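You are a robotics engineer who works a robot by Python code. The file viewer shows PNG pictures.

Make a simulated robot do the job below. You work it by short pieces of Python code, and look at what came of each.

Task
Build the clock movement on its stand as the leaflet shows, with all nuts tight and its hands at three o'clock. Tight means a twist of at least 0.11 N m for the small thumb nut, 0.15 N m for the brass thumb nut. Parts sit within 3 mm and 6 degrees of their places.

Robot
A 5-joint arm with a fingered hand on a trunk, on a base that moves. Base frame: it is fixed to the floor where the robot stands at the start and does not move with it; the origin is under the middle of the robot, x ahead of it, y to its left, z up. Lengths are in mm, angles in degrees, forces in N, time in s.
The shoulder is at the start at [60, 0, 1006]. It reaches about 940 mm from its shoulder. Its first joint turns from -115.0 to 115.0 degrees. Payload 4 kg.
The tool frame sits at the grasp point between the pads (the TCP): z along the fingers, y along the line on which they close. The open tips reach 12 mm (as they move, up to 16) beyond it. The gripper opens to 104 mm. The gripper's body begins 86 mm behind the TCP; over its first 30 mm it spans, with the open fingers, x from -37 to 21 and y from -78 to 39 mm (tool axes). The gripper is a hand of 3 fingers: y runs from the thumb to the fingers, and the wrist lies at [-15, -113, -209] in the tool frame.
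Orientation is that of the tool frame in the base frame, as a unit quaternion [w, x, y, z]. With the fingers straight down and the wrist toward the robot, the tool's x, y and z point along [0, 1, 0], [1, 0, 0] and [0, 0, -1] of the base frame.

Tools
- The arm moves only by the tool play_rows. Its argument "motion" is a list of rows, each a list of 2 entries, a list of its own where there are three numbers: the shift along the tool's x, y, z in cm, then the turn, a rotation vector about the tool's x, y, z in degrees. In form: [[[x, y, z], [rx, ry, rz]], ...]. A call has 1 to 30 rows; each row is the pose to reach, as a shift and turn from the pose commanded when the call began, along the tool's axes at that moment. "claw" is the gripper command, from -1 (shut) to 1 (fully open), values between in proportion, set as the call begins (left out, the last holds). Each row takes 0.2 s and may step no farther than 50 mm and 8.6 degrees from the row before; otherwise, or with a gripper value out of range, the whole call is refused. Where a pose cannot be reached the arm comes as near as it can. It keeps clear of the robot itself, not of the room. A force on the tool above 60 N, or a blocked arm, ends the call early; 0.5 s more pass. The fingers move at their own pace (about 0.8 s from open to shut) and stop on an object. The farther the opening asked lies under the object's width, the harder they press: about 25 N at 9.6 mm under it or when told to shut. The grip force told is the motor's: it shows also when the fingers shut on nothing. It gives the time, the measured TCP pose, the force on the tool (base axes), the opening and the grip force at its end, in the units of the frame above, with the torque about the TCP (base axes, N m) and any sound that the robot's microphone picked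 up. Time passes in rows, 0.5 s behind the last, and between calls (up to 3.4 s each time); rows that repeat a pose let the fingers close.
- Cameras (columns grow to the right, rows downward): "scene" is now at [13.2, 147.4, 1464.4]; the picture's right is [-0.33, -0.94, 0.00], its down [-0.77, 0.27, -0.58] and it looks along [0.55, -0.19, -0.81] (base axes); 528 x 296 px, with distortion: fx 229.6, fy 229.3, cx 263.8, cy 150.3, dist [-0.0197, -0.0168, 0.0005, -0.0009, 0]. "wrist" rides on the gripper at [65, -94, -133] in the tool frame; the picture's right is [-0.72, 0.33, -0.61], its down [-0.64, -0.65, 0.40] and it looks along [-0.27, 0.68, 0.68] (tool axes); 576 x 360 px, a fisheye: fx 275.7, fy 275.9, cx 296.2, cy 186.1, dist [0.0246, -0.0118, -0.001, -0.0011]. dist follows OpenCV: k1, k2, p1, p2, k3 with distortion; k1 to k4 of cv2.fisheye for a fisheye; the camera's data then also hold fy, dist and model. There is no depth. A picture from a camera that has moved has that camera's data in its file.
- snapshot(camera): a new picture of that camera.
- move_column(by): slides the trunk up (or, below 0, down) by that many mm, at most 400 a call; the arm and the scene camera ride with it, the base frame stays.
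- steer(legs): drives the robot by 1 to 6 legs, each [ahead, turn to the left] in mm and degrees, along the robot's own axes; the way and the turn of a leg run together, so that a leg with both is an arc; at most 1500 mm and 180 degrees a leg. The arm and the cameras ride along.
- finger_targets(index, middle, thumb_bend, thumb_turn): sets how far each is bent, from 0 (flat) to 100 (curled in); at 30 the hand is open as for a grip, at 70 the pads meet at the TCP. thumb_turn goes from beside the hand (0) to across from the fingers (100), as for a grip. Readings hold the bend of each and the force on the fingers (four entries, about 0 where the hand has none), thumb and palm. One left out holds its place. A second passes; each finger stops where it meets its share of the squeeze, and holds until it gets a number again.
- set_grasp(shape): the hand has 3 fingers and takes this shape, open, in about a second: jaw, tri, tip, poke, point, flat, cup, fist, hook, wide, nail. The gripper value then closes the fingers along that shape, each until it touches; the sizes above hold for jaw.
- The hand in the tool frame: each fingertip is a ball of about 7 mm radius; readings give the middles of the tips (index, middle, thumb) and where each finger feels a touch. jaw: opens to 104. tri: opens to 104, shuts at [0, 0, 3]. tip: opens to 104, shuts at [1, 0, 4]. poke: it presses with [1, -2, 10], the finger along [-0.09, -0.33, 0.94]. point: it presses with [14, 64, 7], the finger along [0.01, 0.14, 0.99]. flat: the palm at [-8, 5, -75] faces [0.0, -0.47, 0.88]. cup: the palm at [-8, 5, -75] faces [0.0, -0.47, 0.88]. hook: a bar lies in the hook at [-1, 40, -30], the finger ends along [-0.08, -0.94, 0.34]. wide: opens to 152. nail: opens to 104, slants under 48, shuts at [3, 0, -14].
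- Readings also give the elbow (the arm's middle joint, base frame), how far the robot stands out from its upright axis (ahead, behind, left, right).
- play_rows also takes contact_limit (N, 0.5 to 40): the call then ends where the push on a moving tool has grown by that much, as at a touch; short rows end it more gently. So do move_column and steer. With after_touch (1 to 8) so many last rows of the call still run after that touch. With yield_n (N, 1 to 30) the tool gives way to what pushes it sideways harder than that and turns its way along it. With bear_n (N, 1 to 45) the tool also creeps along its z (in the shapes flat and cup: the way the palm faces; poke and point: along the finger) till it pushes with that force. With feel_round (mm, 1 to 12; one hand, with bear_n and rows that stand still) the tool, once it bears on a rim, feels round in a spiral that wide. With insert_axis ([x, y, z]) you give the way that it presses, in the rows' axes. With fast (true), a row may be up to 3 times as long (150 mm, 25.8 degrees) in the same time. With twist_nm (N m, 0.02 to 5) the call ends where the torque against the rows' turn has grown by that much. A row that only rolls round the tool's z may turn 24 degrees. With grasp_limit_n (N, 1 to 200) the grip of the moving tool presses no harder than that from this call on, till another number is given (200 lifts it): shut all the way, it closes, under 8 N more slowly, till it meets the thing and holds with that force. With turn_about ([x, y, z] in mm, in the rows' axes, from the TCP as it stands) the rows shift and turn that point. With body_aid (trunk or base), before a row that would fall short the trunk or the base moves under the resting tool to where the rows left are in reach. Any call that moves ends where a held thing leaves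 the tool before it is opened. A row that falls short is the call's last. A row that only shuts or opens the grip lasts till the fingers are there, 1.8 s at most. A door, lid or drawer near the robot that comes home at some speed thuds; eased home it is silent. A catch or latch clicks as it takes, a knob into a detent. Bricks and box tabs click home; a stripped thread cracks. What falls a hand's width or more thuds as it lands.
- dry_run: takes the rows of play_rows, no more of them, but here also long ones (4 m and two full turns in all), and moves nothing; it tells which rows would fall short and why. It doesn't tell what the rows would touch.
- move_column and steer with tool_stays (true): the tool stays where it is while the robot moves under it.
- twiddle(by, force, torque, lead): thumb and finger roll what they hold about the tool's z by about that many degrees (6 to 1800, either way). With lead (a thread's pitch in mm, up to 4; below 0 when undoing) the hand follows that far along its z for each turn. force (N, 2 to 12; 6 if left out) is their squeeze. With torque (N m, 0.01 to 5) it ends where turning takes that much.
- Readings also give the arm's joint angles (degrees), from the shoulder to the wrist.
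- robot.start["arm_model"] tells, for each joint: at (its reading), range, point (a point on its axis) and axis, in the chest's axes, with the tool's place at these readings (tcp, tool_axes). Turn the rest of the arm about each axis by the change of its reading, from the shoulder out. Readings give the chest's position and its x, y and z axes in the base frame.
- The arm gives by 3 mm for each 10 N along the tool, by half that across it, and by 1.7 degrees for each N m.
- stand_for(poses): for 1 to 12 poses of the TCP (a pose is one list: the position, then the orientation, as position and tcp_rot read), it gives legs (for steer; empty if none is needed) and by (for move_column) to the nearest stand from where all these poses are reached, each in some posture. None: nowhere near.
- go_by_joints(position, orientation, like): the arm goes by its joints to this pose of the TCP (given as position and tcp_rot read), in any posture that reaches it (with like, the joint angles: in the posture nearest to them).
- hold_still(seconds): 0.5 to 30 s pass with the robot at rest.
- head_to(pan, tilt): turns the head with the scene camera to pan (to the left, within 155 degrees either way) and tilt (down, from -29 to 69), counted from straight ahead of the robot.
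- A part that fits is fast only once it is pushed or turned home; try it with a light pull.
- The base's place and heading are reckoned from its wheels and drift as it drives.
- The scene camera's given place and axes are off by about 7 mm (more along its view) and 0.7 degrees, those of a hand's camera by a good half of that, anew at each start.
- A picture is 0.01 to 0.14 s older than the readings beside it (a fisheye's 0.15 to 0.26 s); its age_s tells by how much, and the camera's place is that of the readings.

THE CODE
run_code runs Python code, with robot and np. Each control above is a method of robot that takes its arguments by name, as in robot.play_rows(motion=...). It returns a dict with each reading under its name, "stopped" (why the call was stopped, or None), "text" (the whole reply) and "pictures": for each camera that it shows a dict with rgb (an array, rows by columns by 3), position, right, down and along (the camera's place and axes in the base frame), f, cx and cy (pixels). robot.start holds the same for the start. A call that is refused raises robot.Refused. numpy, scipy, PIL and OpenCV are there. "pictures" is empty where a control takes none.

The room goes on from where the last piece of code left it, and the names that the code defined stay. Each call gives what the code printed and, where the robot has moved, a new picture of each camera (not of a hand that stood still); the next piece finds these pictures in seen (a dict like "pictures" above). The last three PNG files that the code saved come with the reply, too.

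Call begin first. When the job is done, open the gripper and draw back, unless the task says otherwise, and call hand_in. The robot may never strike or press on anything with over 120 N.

Request:
begin()

```text
The code runs in /workdir/runs/start0.
clock: 0.0
position: [221.5, -350.4, 1020.8]
tcp_rot: [-0.001, 0.982, 0.188, 0.005]
ft_force: [0.0, -0.7, -0.7]
moment: [0.01, 0.01, -0.04]
grip_width: 103.5
grip_force: 0.0
shape: jaw
bend: [30.0, 30.0, 30.0, 97.0]
finger forces: [0.0, 0.1, 0.0, 0.1, 0.0, 0.0]
fingertips: [[5.2, 58.3, 2.9], [-11.4, 58.6, 3.1], [0.1, -58.7, 2.0]]
joint angles: [67.7, -17.4, 0.0, 132.5, 0.0, 27.9, 0.8]
elbow: [37.2, 59.4, 1343.1]
trunk travel left (down, up): [-519.0, 471.0]
robot x, y, heading: [-3.0, -3.1, -0.1]
stands out: [286.0, 286.0, 326.0, 428.0]
chest position: [-0.1, -0.1, 1009.9]
chest axes: [[1.0, 0.0, 0.0], [0.0, 1.0, 0.0], [0.0, 0.0, 1.0]]
head pan, tilt: [-19.2, 54.4]
at 0 s; pictures: scene, wrist
```

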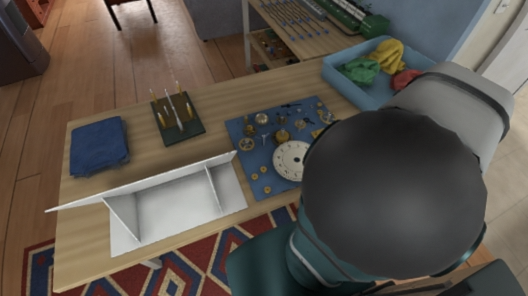

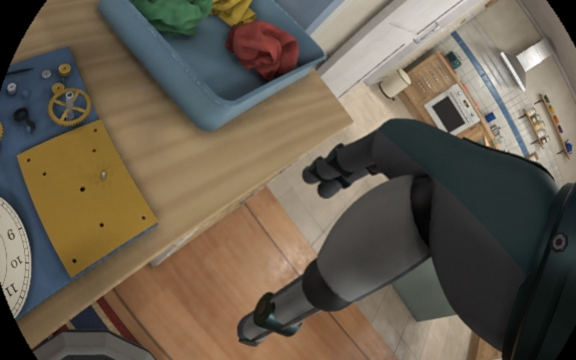

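```python
import json
s=robot.start
for k,v in s.items():
    if k!='pictures': print(k, v)
from PIL import Image
for c,p in s['pictures'].items():
    print(c,{k:v for k,v in p.items() if k!='rgb'})
    im=Image.fromarray(p['rgb']); im.resize((im.width*3,im.height*3),Image.LANCZOS).save(f'{c}0.png')
print([m for m in dir(robot) if not m.startswith('_')])
```

```text
stopped None
text clock: 0.0
position: [221.5, -350.4, 1020.8]
tcp_rot: [-0.001, 0.982, 0.188, 0.005]
ft_force: [0.0, -0.7, -0.7]
moment: [0.01, 0.01, -0.04]
grip_width: 103.5
grip_force: 0.0
shape: jaw
bend: [30.0, 30.0, 30.0, 97.0]
finger forces: [0.0, 0.1, 0.0, 0.1, 0.0, 0.0]
fingertips: [[5.2, 58.3, 2.9], [-11.4, 58.6, 3.1], [0.1, -58.7, 2.0]]
joint angles: [67.7, -17.4, 0.0, 132.5, 0.0, 27.9, 0.8]
elbow: [37.2, 59.4, 1343.1]
trunk travel left (down, up): [-519.0, 471.0]
robot x, y, heading: [-3.0, -3.1, -0.1]
stands out: [286.0, 286.0, 326.0, 428.0]
chest position: [-0.1, -0.1, 1009.9]
chest axes: [[1.0, 0.0, 0.0], [0.0, 1.0, 0.0], [0.0, 0.0, 1.0]]
head pan, tilt: [-19.2, 54.4]
clock 0.0
position [221.5, -350.4, 1020.8]
tcp_rot [-0.001, 0.982, 0.188, 0.005]
ft_force [0.0, -0.7, -0.7]
moment [0.01, 0.01, -0.04]
grip_width 103.5
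grip_force 0.0
shape jaw
bend [30.0, 30.0, 30.0, 97.0]
finger forces [0.0, 0.1, 0.0, 0.1, 0.0, 0.0]
fingertips [[5.2, 58.3, 2.9], [-11.4, 58.6, 3.1], [0.1, -58.7, 2.0]]
joint angles [67.7, -17.4, 0.0, 132.5, 0.0, 27.9, 0.8]
elbow [37.2, 59.4, 1343.1]
trunk travel left (down, up) [-519.0, 471.0]
robot x, y, heading [-3.0, -3.1, -0.1]
stands out [286.0, 286.0, 326.0, 428.0]
chest position [-0.1, -0.1, 1009.9]
chest axes [[1.0, 0.0, 0.0], [0.0, 1.0, 0.0], [0.0, 0.0, 1.0]]
head pan, tilt [-19.2, 54.4]
arm_model {'at': [67.72, -17.43, 0.0, 132.5, 0.0, 27.93, 0.85], 'range': [[-112.0, 112.0], [-18.0, 155.0], [0.0, 0.0], [2.0, 147.0], [0.0, 0.0], [-115.0, 115.0], [-172.0, 172.0]], 'point': [[60.0, 0.0, -104.9], [60.0, 0.0, -4.9], [48.5, 28.2, 92.2], [35.0, 61.0, 330.1], [80.0, -48.8, 315.8], [162.8, -250.9, 213.6], [178.8, -289.8, 157.7]], 'axis': [[0.0, 0.0, -1.0], [0.9253, 0.3792, 0.0], [0.0, 0.0, 0.0], [0.9253, 0.3792, 0.0], [0.0, 0.0, 0.0], [0.9253, 0.3792, 0.0], [0.2281, -0.5567, -0.7987]], 'slides': [False, False, False, False, False, False, False], 'tcp': [220.3, -350.1, 4.5], 'tool_axes': [[0.9297, 0.3682, 0.0089], [0.3682, -0.9297, -0.0002], [0.0082, 0.0035, -1.0]]}
scene {'position': array([  13.2,  147.4, 1464.4]), 'right': array([-0.3291, -0.9443,  0.    ]), 'down': array([-0.7674,  0.2675, -0.5827]), 'along': array([ 0.5502, -0.1918, -0.8127]), 'f': 229.6, 'cx': 263.8, 'cy': 150.3, 'fy': 229.3, 'dist': array([-0.0197, -0.0168,  0.0005, -0.0009,  0.    ]), 'model': 'radial', 'age_s': 0.025}
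wrist {'position': array([ 245.3, -240.4, 1152.7]), 'right': array([-0.5535, -0.5705,  0.6068]), 'down': array([-0.8328,  0.372 , -0.41  ]), 'along': array([ 0.0082, -0.7322, -0.681 ]), 'f': 275.7, 'cx': 296.2, 'cy': 186.1, 'fy': 275.9, 'dist': array([ 0.0246, -0.0118, -0.001 , -0.0011]), 'model': 'fisheye', 'age_s': 0.226}
['Refused', 'start']
at 0 s; pictures: scene0.png, wrist0.png
```

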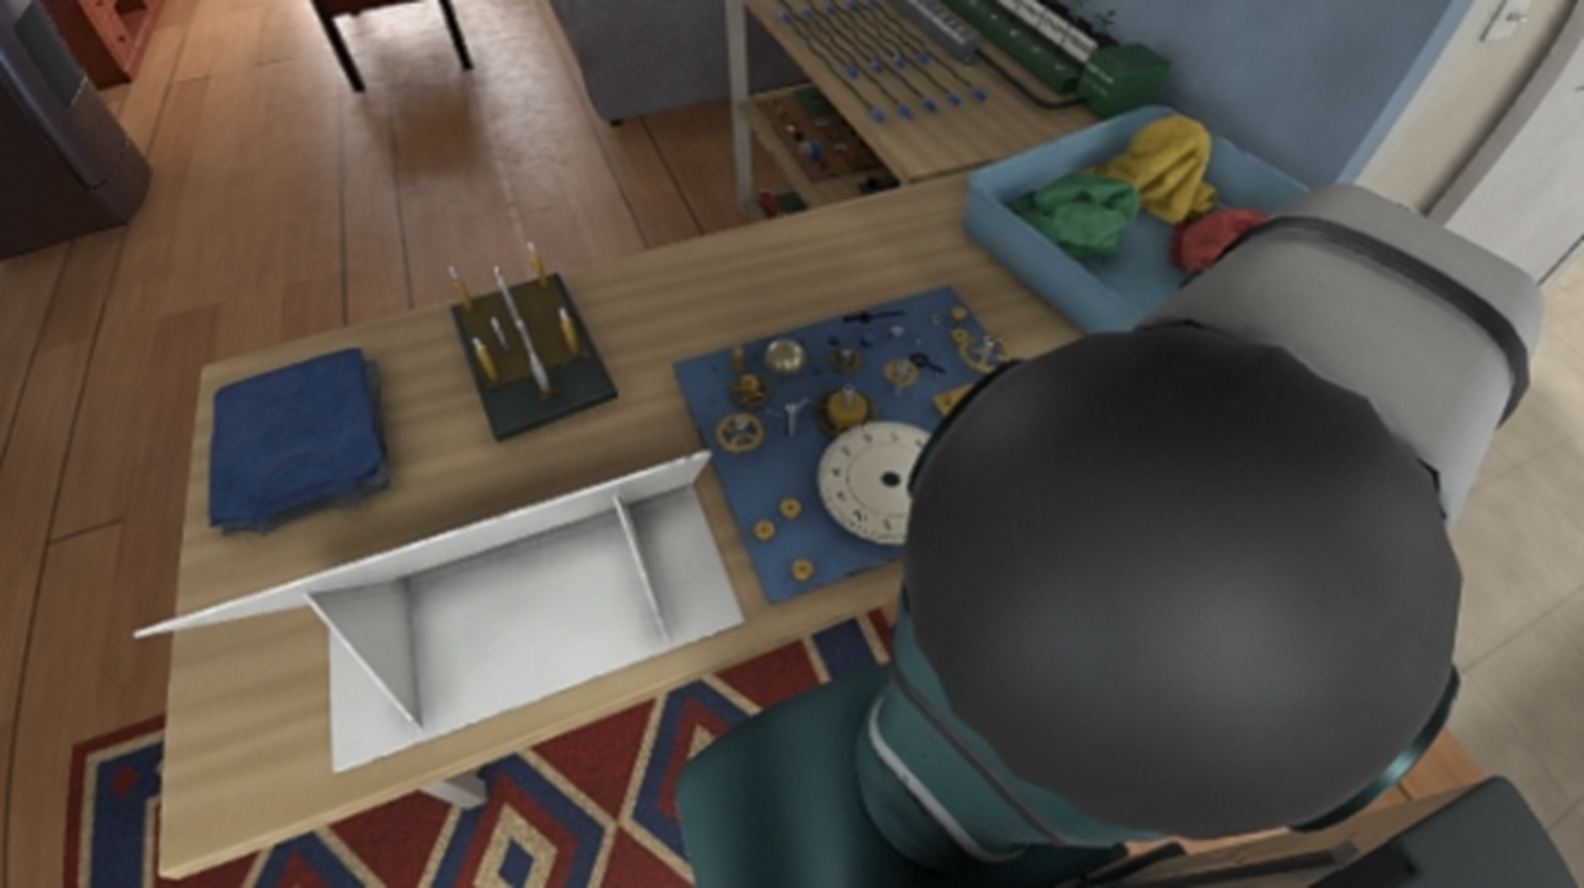

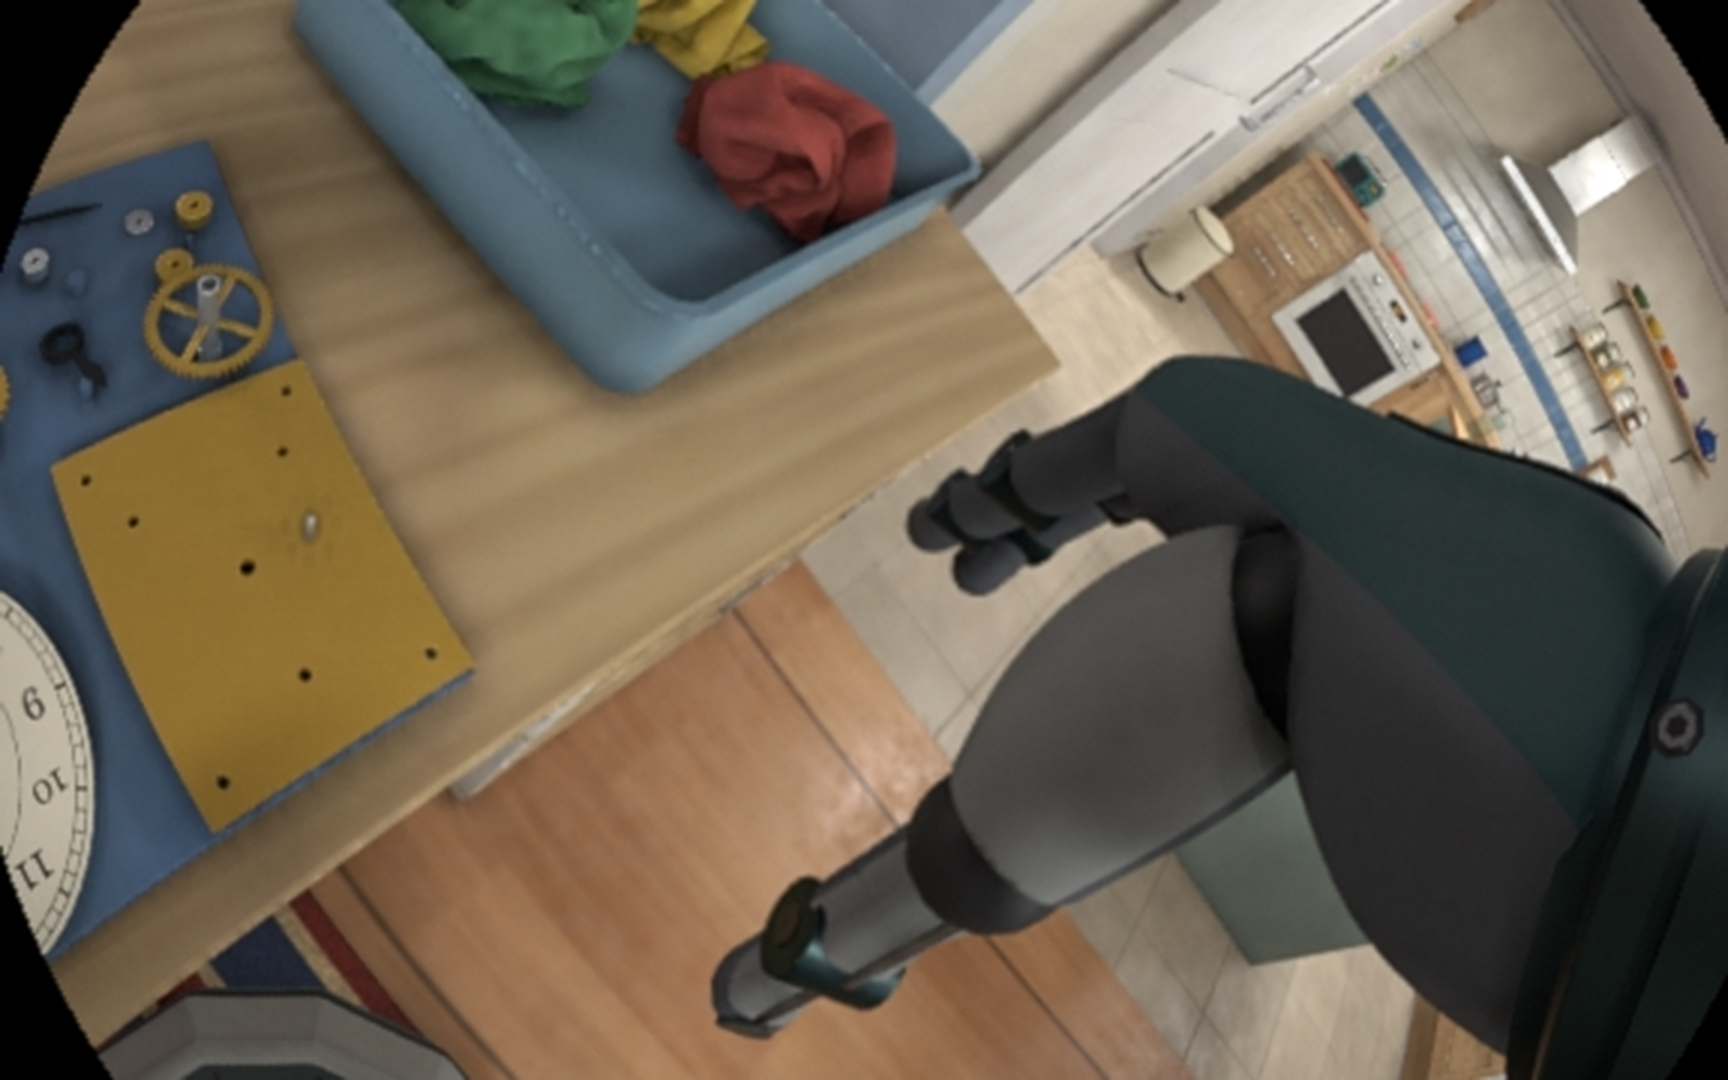

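```python
import time, cv2
lib = r'''
import numpy as np, cv2, time
from PIL import Image, ImageDraw
from scipy.spatial.transform import Rotation as Rot
from scipy.optimize import least_squares
np.set_printoptions(precision=2, suppress=True, linewidth=160)
def q2R(q): return Rot.from_quat([q[1],q[2],q[3],q[0]]).as_matrix()
def R2q(R):
    q=Rot.from_matrix(R).as_quat(); return [float(q[3]),float(q[0]),float(q[1]),float(q[2])]
def camR(p):
    M=np.array([p['right'],p['down'],p['along']],float).T
    U,S,Vt=np.linalg.svd(M); return U@Vt
def camK(p): return np.array([[p['f'],0,p['cx']],[0,p['fy'],p['cy']],[0,0,1.]])
def proj_c(p,Xc):
    Xc=np.atleast_2d(Xc); d=p['dist']
    if p['model']=='fisheye':
        r=np.hypot(Xc[:,0],Xc[:,1])+1e-12; th=np.arctan2(r,Xc[:,2])
        td=th*(1+d[0]*th**2+d[1]*th**4+d[2]*th**6+d[3]*th**8)
        x=td*Xc[:,0]/r; y=td*Xc[:,1]/r
    else:
        a=Xc[:,0]/Xc[:,2]; b=Xc[:,1]/Xc[:,2]; r2=a*a+b*b
        k=1+d[0]*r2+d[1]*r2**2+d[4]*r2**3
        x=a*k+2*d[2]*a*b+d[3]*(r2+2*a*a); y=b*k+d[2]*(r2+2*b*b)+2*d[3]*a*b
    return np.stack([p['f']*x+p['cx'],p['fy']*y+p['cy']],1)
def proj(p,X):
    X=np.atleast_2d(np.array(X,float)); return proj_c(p,(X-p['position'])@camR(p))
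def ray_c(p,uv):
    uv=np.atleast_2d(np.array(uv,float)); d=p['dist']
    if p['model']=='fisheye':
        x=(uv[:,0]-p['cx'])/p['f']; y=(uv[:,1]-p['cy'])/p['fy']; td=np.hypot(x,y)+1e-12; th=td.copy()
        for i in range(12):
            f=th*(1+d[0]*th**2+d[1]*th**4+d[2]*th**6+d[3]*th**8)-td
            g=1+3*d[0]*th**2+5*d[1]*th**4+7*d[2]*th**6+9*d[3]*th**8
            th-=f/g
        return np.stack([np.sin(th)*x/td,np.sin(th)*y/td,np.cos(th)],1)
    n=cv2.undistortPoints(uv.reshape(-1,1,2),camK(p),np.array(d)).reshape(-1,2)
    v=np.c_[n,np.ones(len(n))]; return v/np.linalg.norm(v,axis=1)[:,None]
def ray(p,uv): return ray_c(p,uv)@camR(p).T
def onz(p,uv,z):
    r=ray(p,uv); t=(z-p['position'][2])/r[:,2]; return p['position']+r*t[:,None]
def tri(obs):
    A=np.zeros((3,3)); b=np.zeros(3)
    for p,uv in obs:
        r=ray(p,uv)[0]; M=np.eye(3)-np.outer(r,r); A+=M; b+=M@p['position']
    X=np.linalg.solve(A,b)
    return X,[np.round(proj(p,X)[0]-np.array(uv),1) for p,uv in obs]
def up(p,name,s=3,box=None):
    a=p['rgb'] if isinstance(p,dict) else p
    if box is not None: a=a[box[1]:box[3],box[0]:box[2]]
    im=cv2.resize(a,None,fx=s,fy=s,interpolation=cv2.INTER_CUBIC)
    if name: Image.fromarray(im).save(name)
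    return im
def plane_img(p,O,U,V,nu,nv,interp=cv2.INTER_CUBIC):
    j,i=np.meshgrid(np.arange(nu),np.arange(nv))
    X=np.array(O,float)+j.reshape(-1,1)*np.array(U,float)+i.reshape(-1,1)*np.array(V,float)
    uv=proj(p,X).astype(np.float32)
    return cv2.remap(p['rgb'],uv[:,0].reshape(nv,nu),uv[:,1].reshape(nv,nu),interp)
'''
open('lib.py','w').write(lib); exec(lib)
p0=robot.start['pictures']
print(tri([(p0['scene'],(950/3,287/3)),(p0['wrist'],(208/3,141/3))]))
print(tri([(p0['scene'],(960/3,314/3)),(p0['wrist'],(194/3,206/3))]))
ims=[]
for pan,tilt in [(20,45),(70,35),(130,35),(-70,35),(-130,35),(0,15)]:
    r=robot.head_to(pan=pan,tilt=tilt)
    r=robot.snapshot(camera='scene'); ims.append(r['pictures']['scene'])
print(r['text'])
Image.fromarray(np.vstack([np.hstack([ims[i]['rgb'] for i in (0,1,2)]),np.hstack([ims[i]['rgb'] for i in (3,4,5)])])).save('room.png')
room=ims
```

```text
(array([ 712.23, -356.21,  749.76]), [array([ 0. , -0.2]), array([-0.1,  0.4])])
(array([ 639.18, -332.15,  764.62]), [array([-0. , -0.1]), array([-0. ,  0.1])])
taken
at 12 s; pictures: scene, wrist, room.png
```

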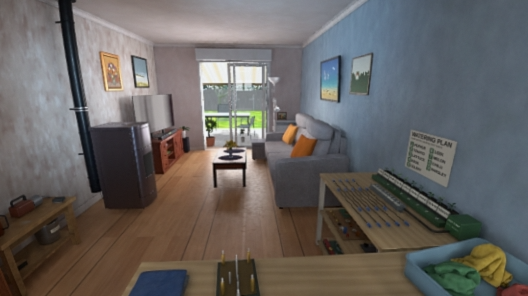

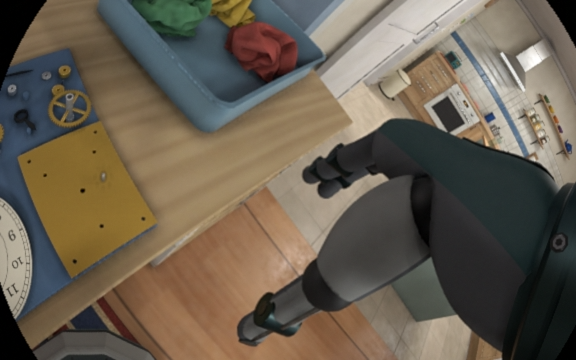

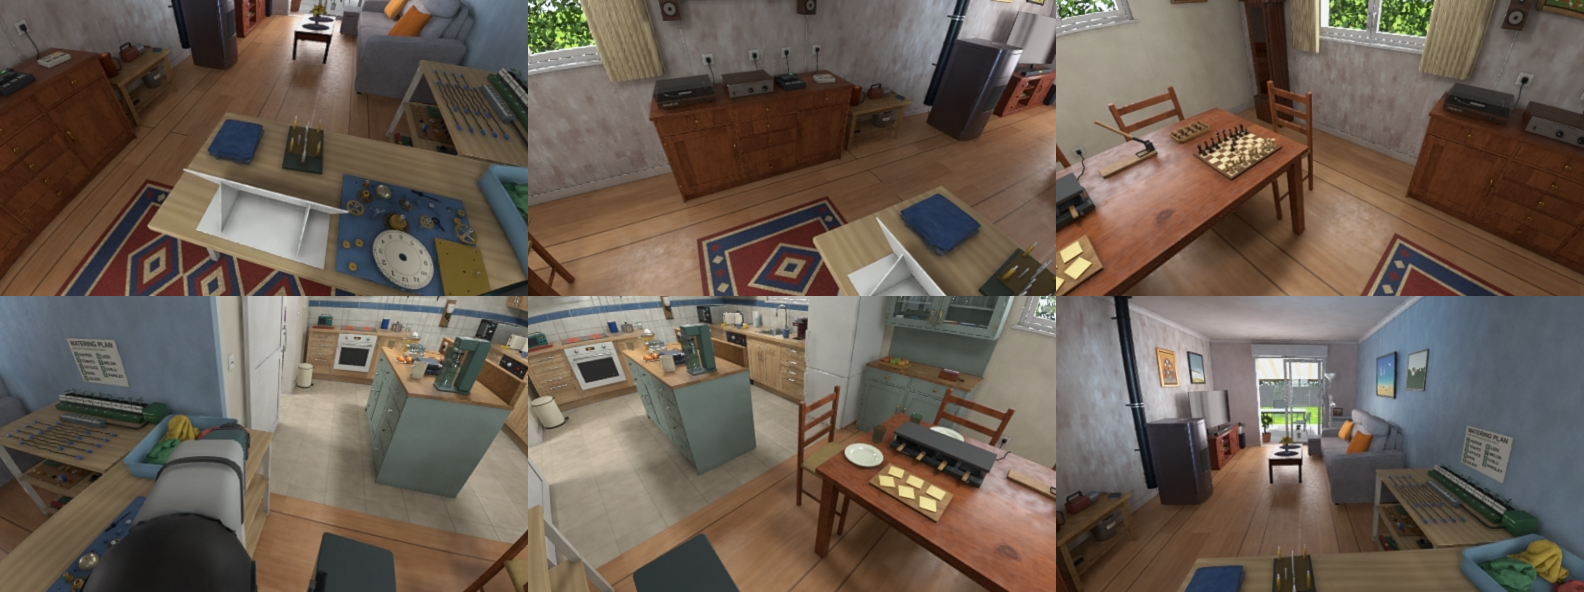

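```python
lib2=r'''
def topview(p,z,x0,x1,y0,y1,s=1.0,grid=100,name=None):
    # picture: up = +x, left = +y
    nu=int((y1-y0)*s); nv=int((x1-x0)*s)
    im=plane_img(p,[x1,y1,z],[0,-1/s,0],[-1/s,0,0],nu,nv).copy()
    if grid:
        for x in np.arange(np.ceil(x0/grid)*grid,x1,grid):
            v=int(round((x1-x)*s)); cv2.line(im,(0,v),(12,v),(255,255,0),1); cv2.putText(im,str(int(x)),(14,v+4),0,0.4,(255,255,0),1)
            for y in np.arange(np.ceil(y0/grid)*grid,y1,grid):
                u=int(round((y1-y)*s)); cv2.drawMarker(im,(u,v),(255,0,255),cv2.MARKER_CROSS,5,1)
        for y in np.arange(np.ceil(y0/grid)*grid,y1,grid):
            u=int(round((y1-y)*s)); cv2.line(im,(u,0),(u,12),(255,255,0),1); cv2.putText(im,str(int(y)),(u-12,24),0,0.4,(255,255,0),1)
    if name: Image.fromarray(im).save(name)
    return im
'''
open('lib2.py','w').write(lib2); exec(lib2)
r=robot.head_to(pan=0,tilt=52); r=robot.snapshot(camera='scene'); pS=r['pictures']['scene']
print(r.keys())
topview(pS,750,200,1000,-800,800,1.0,name='top.png')
up(pS,'s.png',3)
print(robot.hold_still(seconds=0.5)['text'])
```

```text
dict_keys(['stopped', 'text', 'taken', 'pictures'])
clock: 14.2
position: [220.2, -349.3, 1024.2]
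tcp_rot: [-0.001, 0.982, 0.188, 0.005]
ft_force: [0.3, 0.1, -0.6]
mean force: [-0.24, -0.15, -0.33]
moment: [-0.02, 0.03, 0.01]
grip_width: 103.5
grip_force: 0.0
shape: jaw
bend: [30.0, 30.0, 30.0, 97.0]
finger forces: [0.0, 0.1, 0.0, 0.0, 0.0, 0.0]
fingertips: [[5.2, 58.3, 2.9], [-11.4, 58.6, 3.1], [0.1, -58.7, 2.0]]
joint angles: [67.7, -17.7, 0.0, 132.0, 0.0, 28.6, 0.8]
elbow: [32.9, 62.8, 1341.3]
trunk travel left (down, up): [-519.0, 471.0]
robot x, y, heading: [-3.0, -3.1, -0.1]
stands out: [286.0, 286.0, 326.0, 428.0]
chest position: [-0.1, -0.1, 1009.9]
chest axes: [[1.0, 0.0, 0.0], [0.0, 1.0, 0.0], [0.0, 0.0, 1.0]]
head pan, tilt: [0.0, 52.1]
at 14 s; pictures: scene, wrist, top.png, s.png
```

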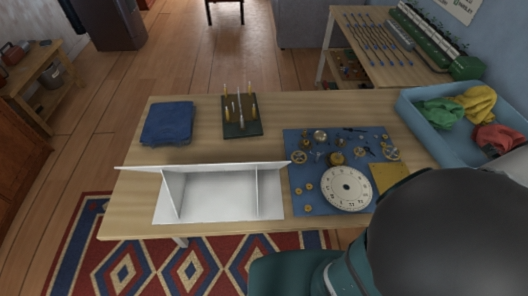

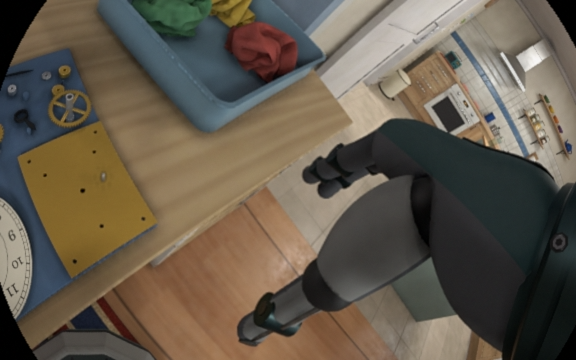

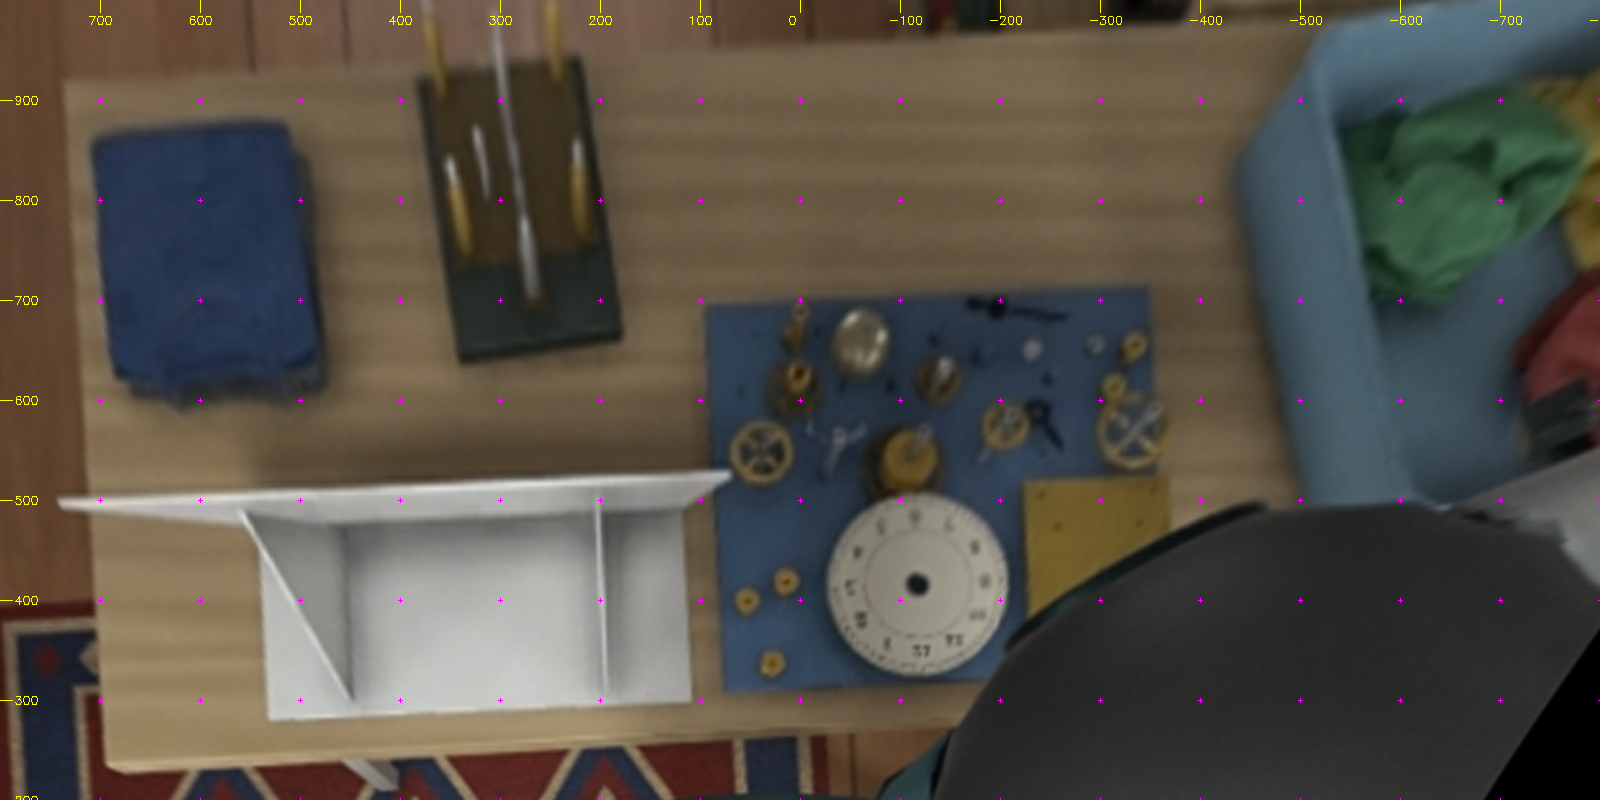

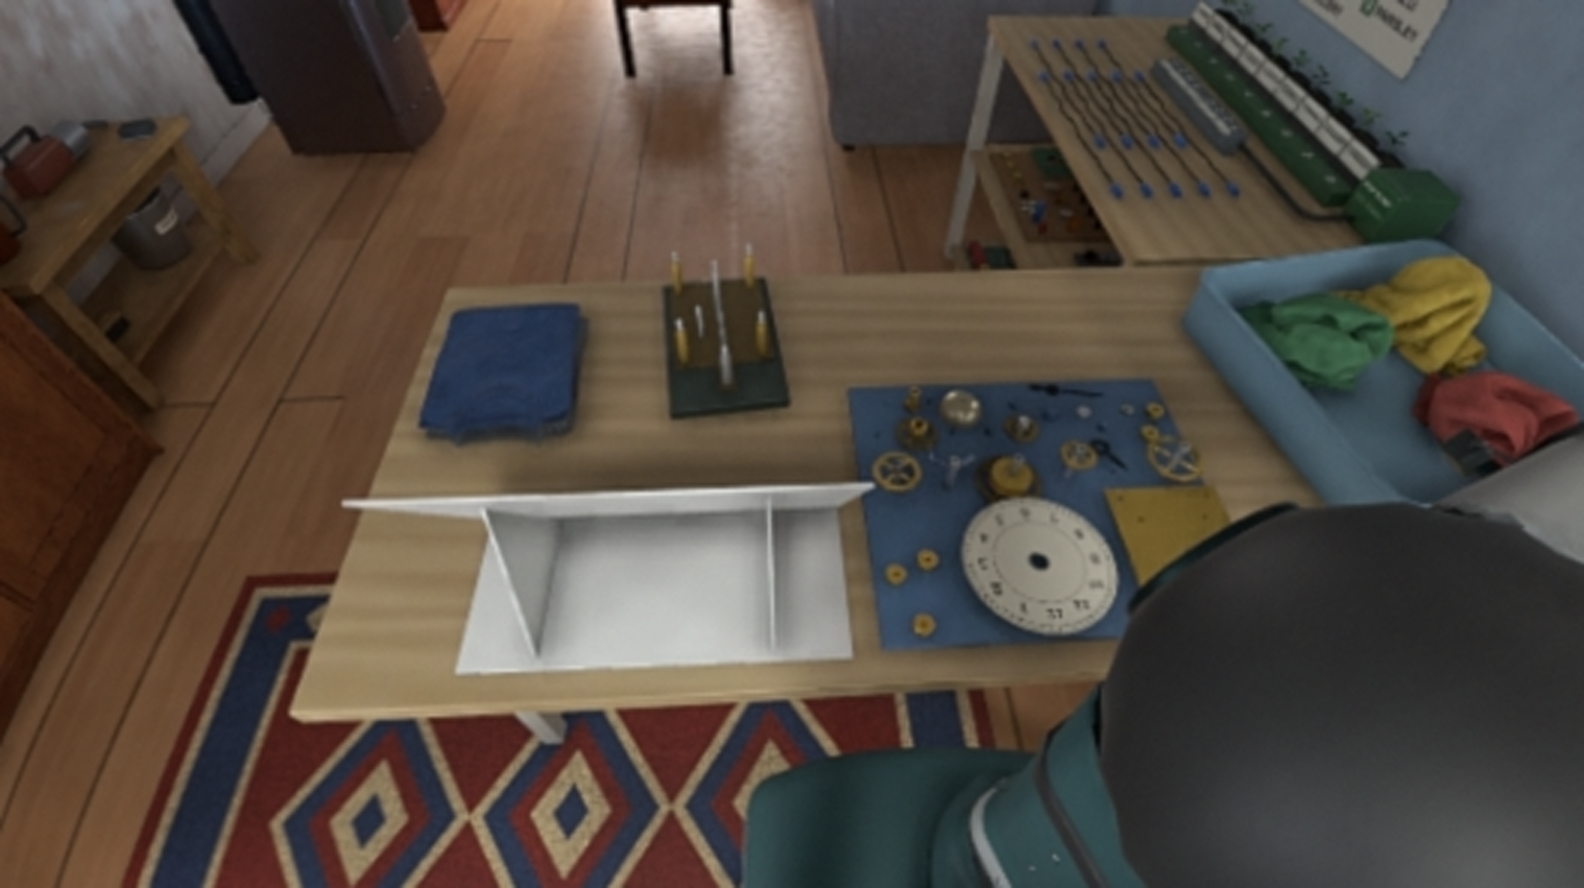

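```python
views=list(room[:5])+[pS]
for pan,tilt in [(155,55),(-155,55),(95,60),(45,45),(-10,30)]:
    robot.head_to(pan=pan,tilt=tilt); views.append(robot.snapshot(camera='scene')['pictures']['scene'])
def mosaic(views,z,x0,x1,y0,y1,s,grid,name):
    nu=int((y1-y0)*s); nv=int((x1-x0)*s)
    j,i=np.meshgrid(np.arange(nu),np.arange(nv))
    X=np.stack([x1-i/s,y1-j/s,np.full(i.shape,z)],-1).reshape(-1,3)
    best=np.full(len(X),-1.); out=np.zeros((len(X),3),np.uint8)
    for p in views:
        Xc=(X-p['position'])@camR(p); c=Xc[:,2]/np.linalg.norm(Xc,axis=1)
        uv=proj_c(p,Xc).astype(np.float32); h,w=p['rgb'].shape[:2]
        ok=(c>0.55)&(uv[:,0]>0)&(uv[:,0]<w-1)&(uv[:,1]>0)&(uv[:,1]<h-1)&(c>best)
        im=cv2.remap(p['rgb'],uv[:,0].reshape(nv,nu),uv[:,1].reshape(nv,nu),cv2.INTER_CUBIC).reshape(-1,3)
        out[ok]=im[ok]; best[ok]=c[ok]
    im=out.reshape(nv,nu,3).copy()
    for x in np.arange(np.ceil(x0/grid)*grid,x1,grid):
        v=int(round((x1-x)*s)); cv2.putText(im,str(int(x)),(2,v+4),0,0.4,(255,255,0),1)
        for y in np.arange(np.ceil(y0/grid)*grid,y1,grid):
            u=int(round((y1-y)*s)); cv2.drawMarker(im,(u,v),(0,255,255),cv2.MARKER_CROSS,7,1)
    for y in np.arange(np.ceil(y0/grid)*grid,y1,grid):
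        u=int(round((y1-y)*s)); cv2.putText(im,str(int(y)),(u-12,14),0,0.4,(255,255,0),1)
    if name: Image.fromarray(im).save(name)
    return im
a=mosaic(views,0,-2000,3200,-1500,2800,0.19,500,None)
b=mosaic(views,750,-2000,3200,-1500,2800,0.19,500,None)
Image.fromarray(np.hstack([a,b])).save('floor.png')
```

```text
code4:11: RuntimeWarning: overflow encountered in cast
  uv=proj_c(p,Xc).astype(np.float32); h,w=p['rgb'].shape[:2]
at 29 s; pictures: scene, wrist, floor.png
```

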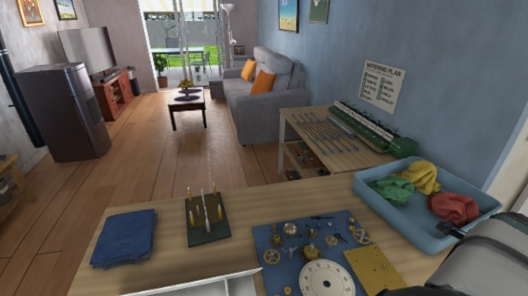

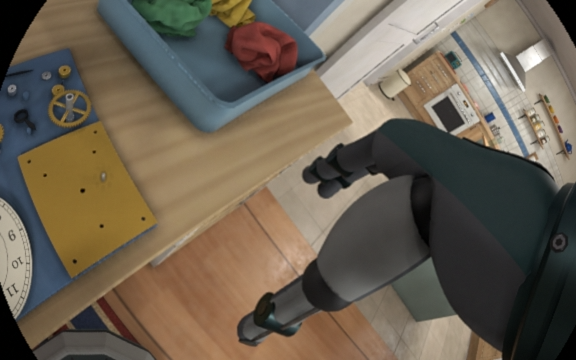

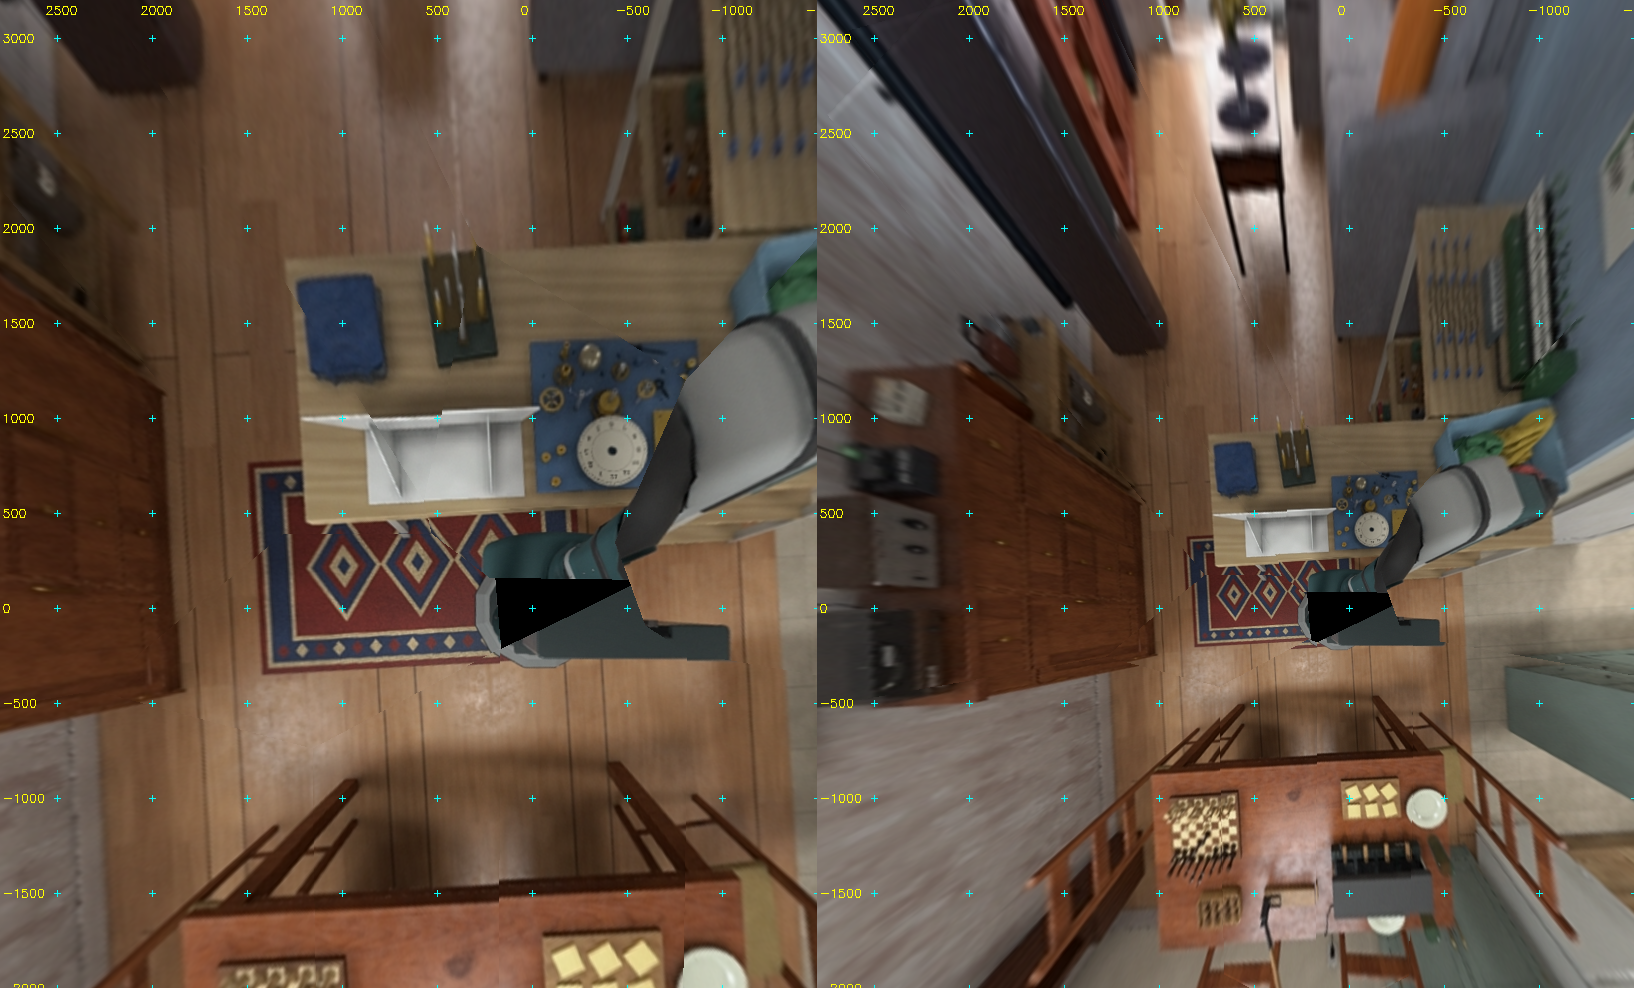

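```python
r=robot.move_column(by=100)
robot.head_to(pan=0,tilt=45)
r=robot.steer(legs=[[-260,0],[0,90],[1290,0],[0,-90]]); print(r['text'])
```

```text
clock: 47.6
position: [-60.5, 918.9, 1120.2]
tcp_rot: [-0.003, 0.982, 0.189, 0.008]
ft_force: [0.2, -1.0, -0.6]
moment: [0.01, 0.02, 0.01]
grip_width: 103.5
grip_force: 0.1
shape: jaw
bend: [30.0, 30.0, 30.0, 97.0]
finger forces: [0.0, 0.0, 0.0, 0.0, 0.0, 0.0]
fingertips: [[5.2, 58.3, 2.9], [-11.4, 58.6, 3.1], [0.1, -58.7, 2.0]]
joint angles: [67.8, -16.4, 0.0, 131.5, 0.0, 28.2, 0.4]
elbow: [-231.0, 1327.0, 1442.1]
trunk travel left (down, up): [-619.0, 371.0]
robot x, y, heading: [-263.8, 1274.6, -0.3]
stands out: [286.0, 289.0, 326.0, 432.0]
chest position: [-281.6, 1276.3, 1108.5]
chest axes: [[0.9999, -0.0032, 0.013], [0.0032, 1.0, -0.0007], [-0.013, 0.0007, 0.9999]]
head pan, tilt: [0.0, 44.9]
at 48 s; pictures: scene, wrist
```

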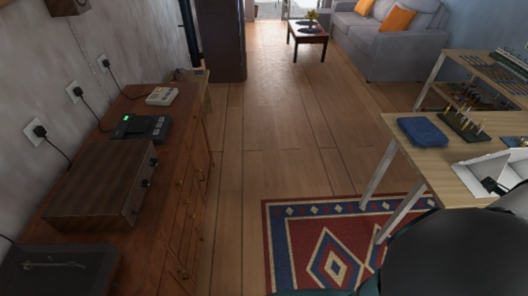

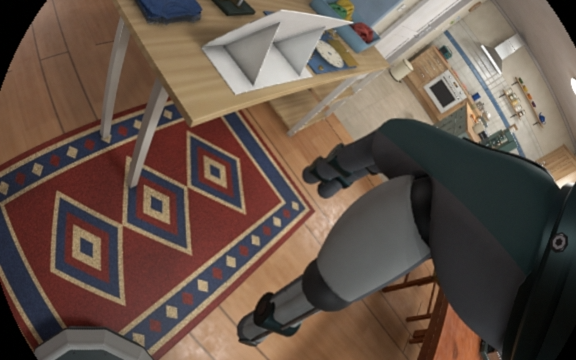

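```python
r=robot.steer(legs=[[900,0],[950,0],[0,-90]]); 
r=robot.head_to(pan=-25,tilt=48); print(r['text'])
```

```text
clock: 61.9
position: [1231.4, 1036.4, 1118.9]
tcp_rot: [0.003, 0.83, -0.557, 0.004]
ft_force: [-0.1, 0.0, 1.0]
moment: [0.01, -0.02, 0.0]
grip_width: 103.5
grip_force: 0.0
shape: jaw
bend: [30.0, 30.0, 30.0, 97.0]
finger forces: [0.0, 0.0, 0.1, 0.0, 0.1, 0.1]
fingertips: [[5.2, 58.3, 2.9], [-11.4, 58.6, 3.1], [0.1, -58.7, 2.0]]
joint angles: [67.8, -17.7, 0.0, 132.0, 0.0, 28.7, 0.8]
elbow: [1644.0, 1229.1, 1440.0]
trunk travel left (down, up): [-619.0, 371.0]
robot x, y, heading: [1577.1, 1261.2, -89.2]
stands out: [286.0, 286.0, 326.0, 428.0]
chest position: [1578.9, 1261.4, 1105.3]
chest axes: [[0.0104, -0.9999, 0.0], [0.9999, 0.0104, 0.0], [0.0, 0.0, 1.0]]
head pan, tilt: [-24.9, 48.0]
at 62 s; pictures: scene, wrist
```

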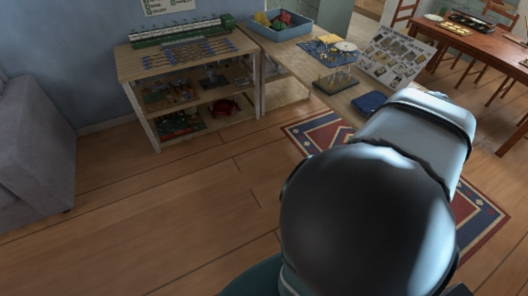

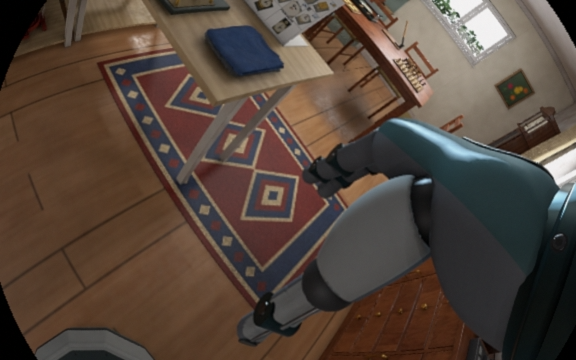

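```python
r=robot.steer(legs=[[1060,0],[0,-90],[200,0]]); 
r=robot.head_to(pan=0,tilt=48); print(r['text'])
pS=robot.snapshot(camera='scene')['pictures']['scene']
topview(pS,750,100,1300,-800,800,0.8,name='top.png');
```

```text
clock: 73.9
position: [1189.1, 566.5, 1120.1]
tcp_rot: [-0.004, -0.185, 0.983, -0.001]
ft_force: [0.1, 0.6, -1.0]
moment: [0.02, 0.04, 0.01]
grip_width: 103.5
grip_force: 0.0
shape: jaw
bend: [30.0, 30.0, 30.0, 97.0]
finger forces: [0.0, 0.0, 0.0, 0.0, 0.0, 0.0]
fingertips: [[5.2, 58.3, 2.9], [-11.4, 58.6, 3.1], [0.1, -58.7, 2.0]]
joint angles: [67.8, -17.7, 0.0, 132.1, 0.0, 28.7, 0.8]
elbow: [1372.2, 153.1, 1440.9]
trunk travel left (down, up): [-619.0, 371.0]
robot x, y, heading: [1410.7, 222.2, 179.7]
stands out: [286.0, 286.0, 326.0, 428.0]
chest position: [1407.5, 215.9, 1106.0]
chest axes: [[-1.0, 0.0038, 0.0], [-0.0038, -1.0, 0.0], [0.0, 0.0, 1.0]]
head pan, tilt: [0.1, 48.0]
at 74 s; pictures: scene, wrist, top.png
```

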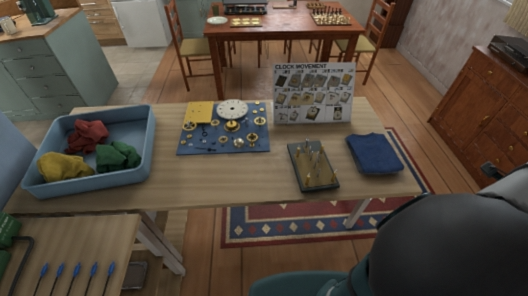

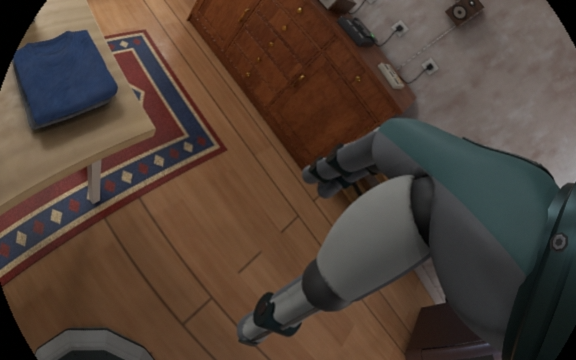

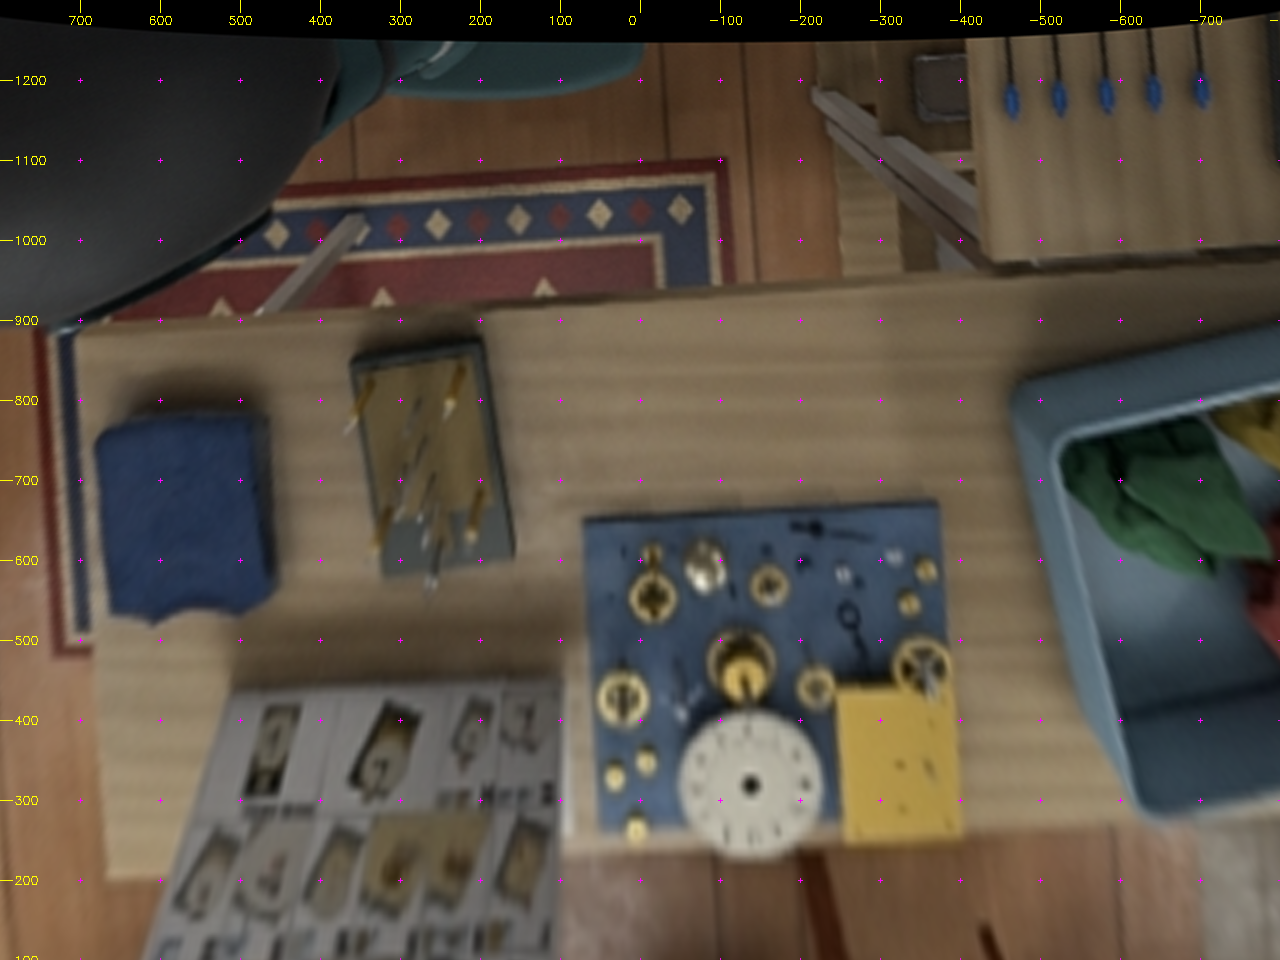

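```python
lib3=r'''
AM=robot.start['arm_model']
JI=[0,1,3,5,6]
J_AT=np.array(AM['at'])[JI]; J_P=np.array(AM['point'])[JI]; J_A=np.array(AM['axis'])[JI]; J_A=J_A/np.linalg.norm(J_A,axis=1)[:,None]
J_RG=np.array(AM['range'])[JI]
_T=np.array(AM['tool_axes']).T; _U,_S,_V=np.linalg.svd(_T); T_R0=_U@_V; T_P0=np.array(AM['tcp'])
ST={}
def upd(r):
    if 'position' in r and 'tcp_rot' in r:
        ST.update({k:v for k,v in r.items() if k not in('pictures',)})
    return r
def P(): return np.array(ST['position'],float)
def RR(): return q2R(ST['tcp_rot'])
def Q(): return np.array(ST['joint angles'],float)[JI]
def chest():
    M=np.array(ST['chest axes'],float).T; U,S,V=np.linalg.svd(M); return np.array(ST['chest position'],float),U@V
def fk_c(q,pts=False):
    R=np.eye(3); t=np.zeros(3); out=[]
    for i in range(5):
        out.append(R@J_P[i]+t)
        Ri=Rot.from_rotvec(J_A[i]*np.radians(q[i]-J_AT[i])).as_matrix()
        t=t+R@(J_P[i]-Ri@J_P[i]); R=R@Ri
    if pts: return out
    return R@T_P0+t,R@T_R0
def fk(q):
    c,C=chest(); p,R=fk_c(q); return c+C@p,C@R
def fkpts(q):
    c,C=chest(); return np.array([c+C@p for p in fk_c(q,True)])
def shoulder():
    c,C=chest(); return c+C@J_P[1]
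def ik(fun,q0=None):
    # fun(p,R,q)->residuals
    q0=Q() if q0 is None else np.array(q0,float)
    q0=np.clip(q0,J_RG[:,0]+.01,J_RG[:,1]-.01)
    s=least_squares(lambda q: fun(*fk(q),q),q0,bounds=(J_RG[:,0],J_RG[:,1]))
    return s.x,np.linalg.norm(s.fun)
def ik_z(pos,z=(0,0,-1),q0=None):
    z=np.array(z,float); z/=np.linalg.norm(z)
    return ik(lambda p,R,q: np.r_[p-pos,300*(R[:,2]-z)],q0)
CAM_P=np.array([65.,-94,-133]); CAM_R=None
def rep(r=None,extra=()):
    r=ST if r is None else r
    R=q2R(r['tcp_rot'])
    print('pos',np.array(r['position']),'z',np.round(R[:,2],3),'yawY %.1f'%np.degrees(np.arctan2(R[1,1],R[0,1])),'F',r['ft_force'],'M',r['moment'],'w',r['grip_width'],'gf',r['grip_force'],'stop:',r.get('stopped'),*[(k,r.get(k)) for k in extra])
'''
open('lib3.py','w').write(lib3); exec(lib3)
r=upd(robot.steer(legs=[[170,0]])); print(r['text']); print(list(r.keys()))
print(fk(Q()),RR(),shoulder())
pw=robot.snapshot(camera='wrist')['pictures']['wrist']
CAM_R=RR().T@camR(pw); print(RR().T@(pw['position']-P()),np.round(CAM_R,4))
print(fk_c(J_AT,True))
```

```text
clock: 75.6
position: [1019.2, 567.0, 1119.9]
tcp_rot: [-0.003, -0.185, 0.983, -0.001]
ft_force: [-0.1, 0.3, 0.6]
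moment: [-0.02, -0.04, 0.0]
grip_width: 103.5
grip_force: 0.2
shape: jaw
bend: [30.0, 30.0, 30.0, 97.0]
finger forces: [0.1, 0.0, 0.0, 0.1, 0.0, 0.1]
fingertips: [[5.2, 58.3, 2.9], [-11.4, 58.6, 3.1], [0.1, -58.7, 2.0]]
joint angles: [67.8, -17.7, 0.0, 132.1, 0.0, 28.7, 0.8]
elbow: [1205.5, 151.9, 1439.6]
trunk travel left (down, up): [-619.0, 371.0]
robot x, y, heading: [1241.6, 216.2, 179.7]
stands out: [286.0, 286.0, 326.0, 428.0]
chest position: [1238.9, 216.1, 1106.0]
chest axes: [[-1.0, 0.0043, -0.0005], [-0.0043, -1.0, 0.0], [-0.0005, 0.0, 1.0]]
head pan, tilt: [0.1, 48.0]
['stopped', 'text', 'clock', 'position', 'tcp_rot', 'ft_force', 'moment', 'grip_width', 'grip_force', 'shape', 'bend', 'finger forces', 'fingertips', 'joint angles', 'elbow', 'trunk travel left (down, up)', 'robot x, y, heading', 'stands out', 'chest position', 'chest axes', 'head pan, tilt', 'pictures']
(array([1020.85,  566.81, 1113.82]), array([[-0.93, -0.36, -0.01],
       [-0.36,  0.93, -0.  ],
       [ 0.01, -0.  , -1.  ]])) [[-0.93 -0.36 -0.01]
 [-0.36  0.93 -0.  ]
 [ 0.01 -0.   -1.  ]] [1178.9   216.36 1101.07]
[  62.9   -94.29 -131.03] [[-0.72 -0.64 -0.27]
 [ 0.33 -0.65  0.68]
 [-0.61  0.41  0.68]]
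[array([  60. ,    0. , -104.9]), array([60. ,  0. , -4.9]), array([ 35. ,  61. , 330.1]), array([ 162.8, -250.9,  213.6]), array([ 178.8, -289.8,  157.7])]
at 76 s; pictures: scene, wrist
```

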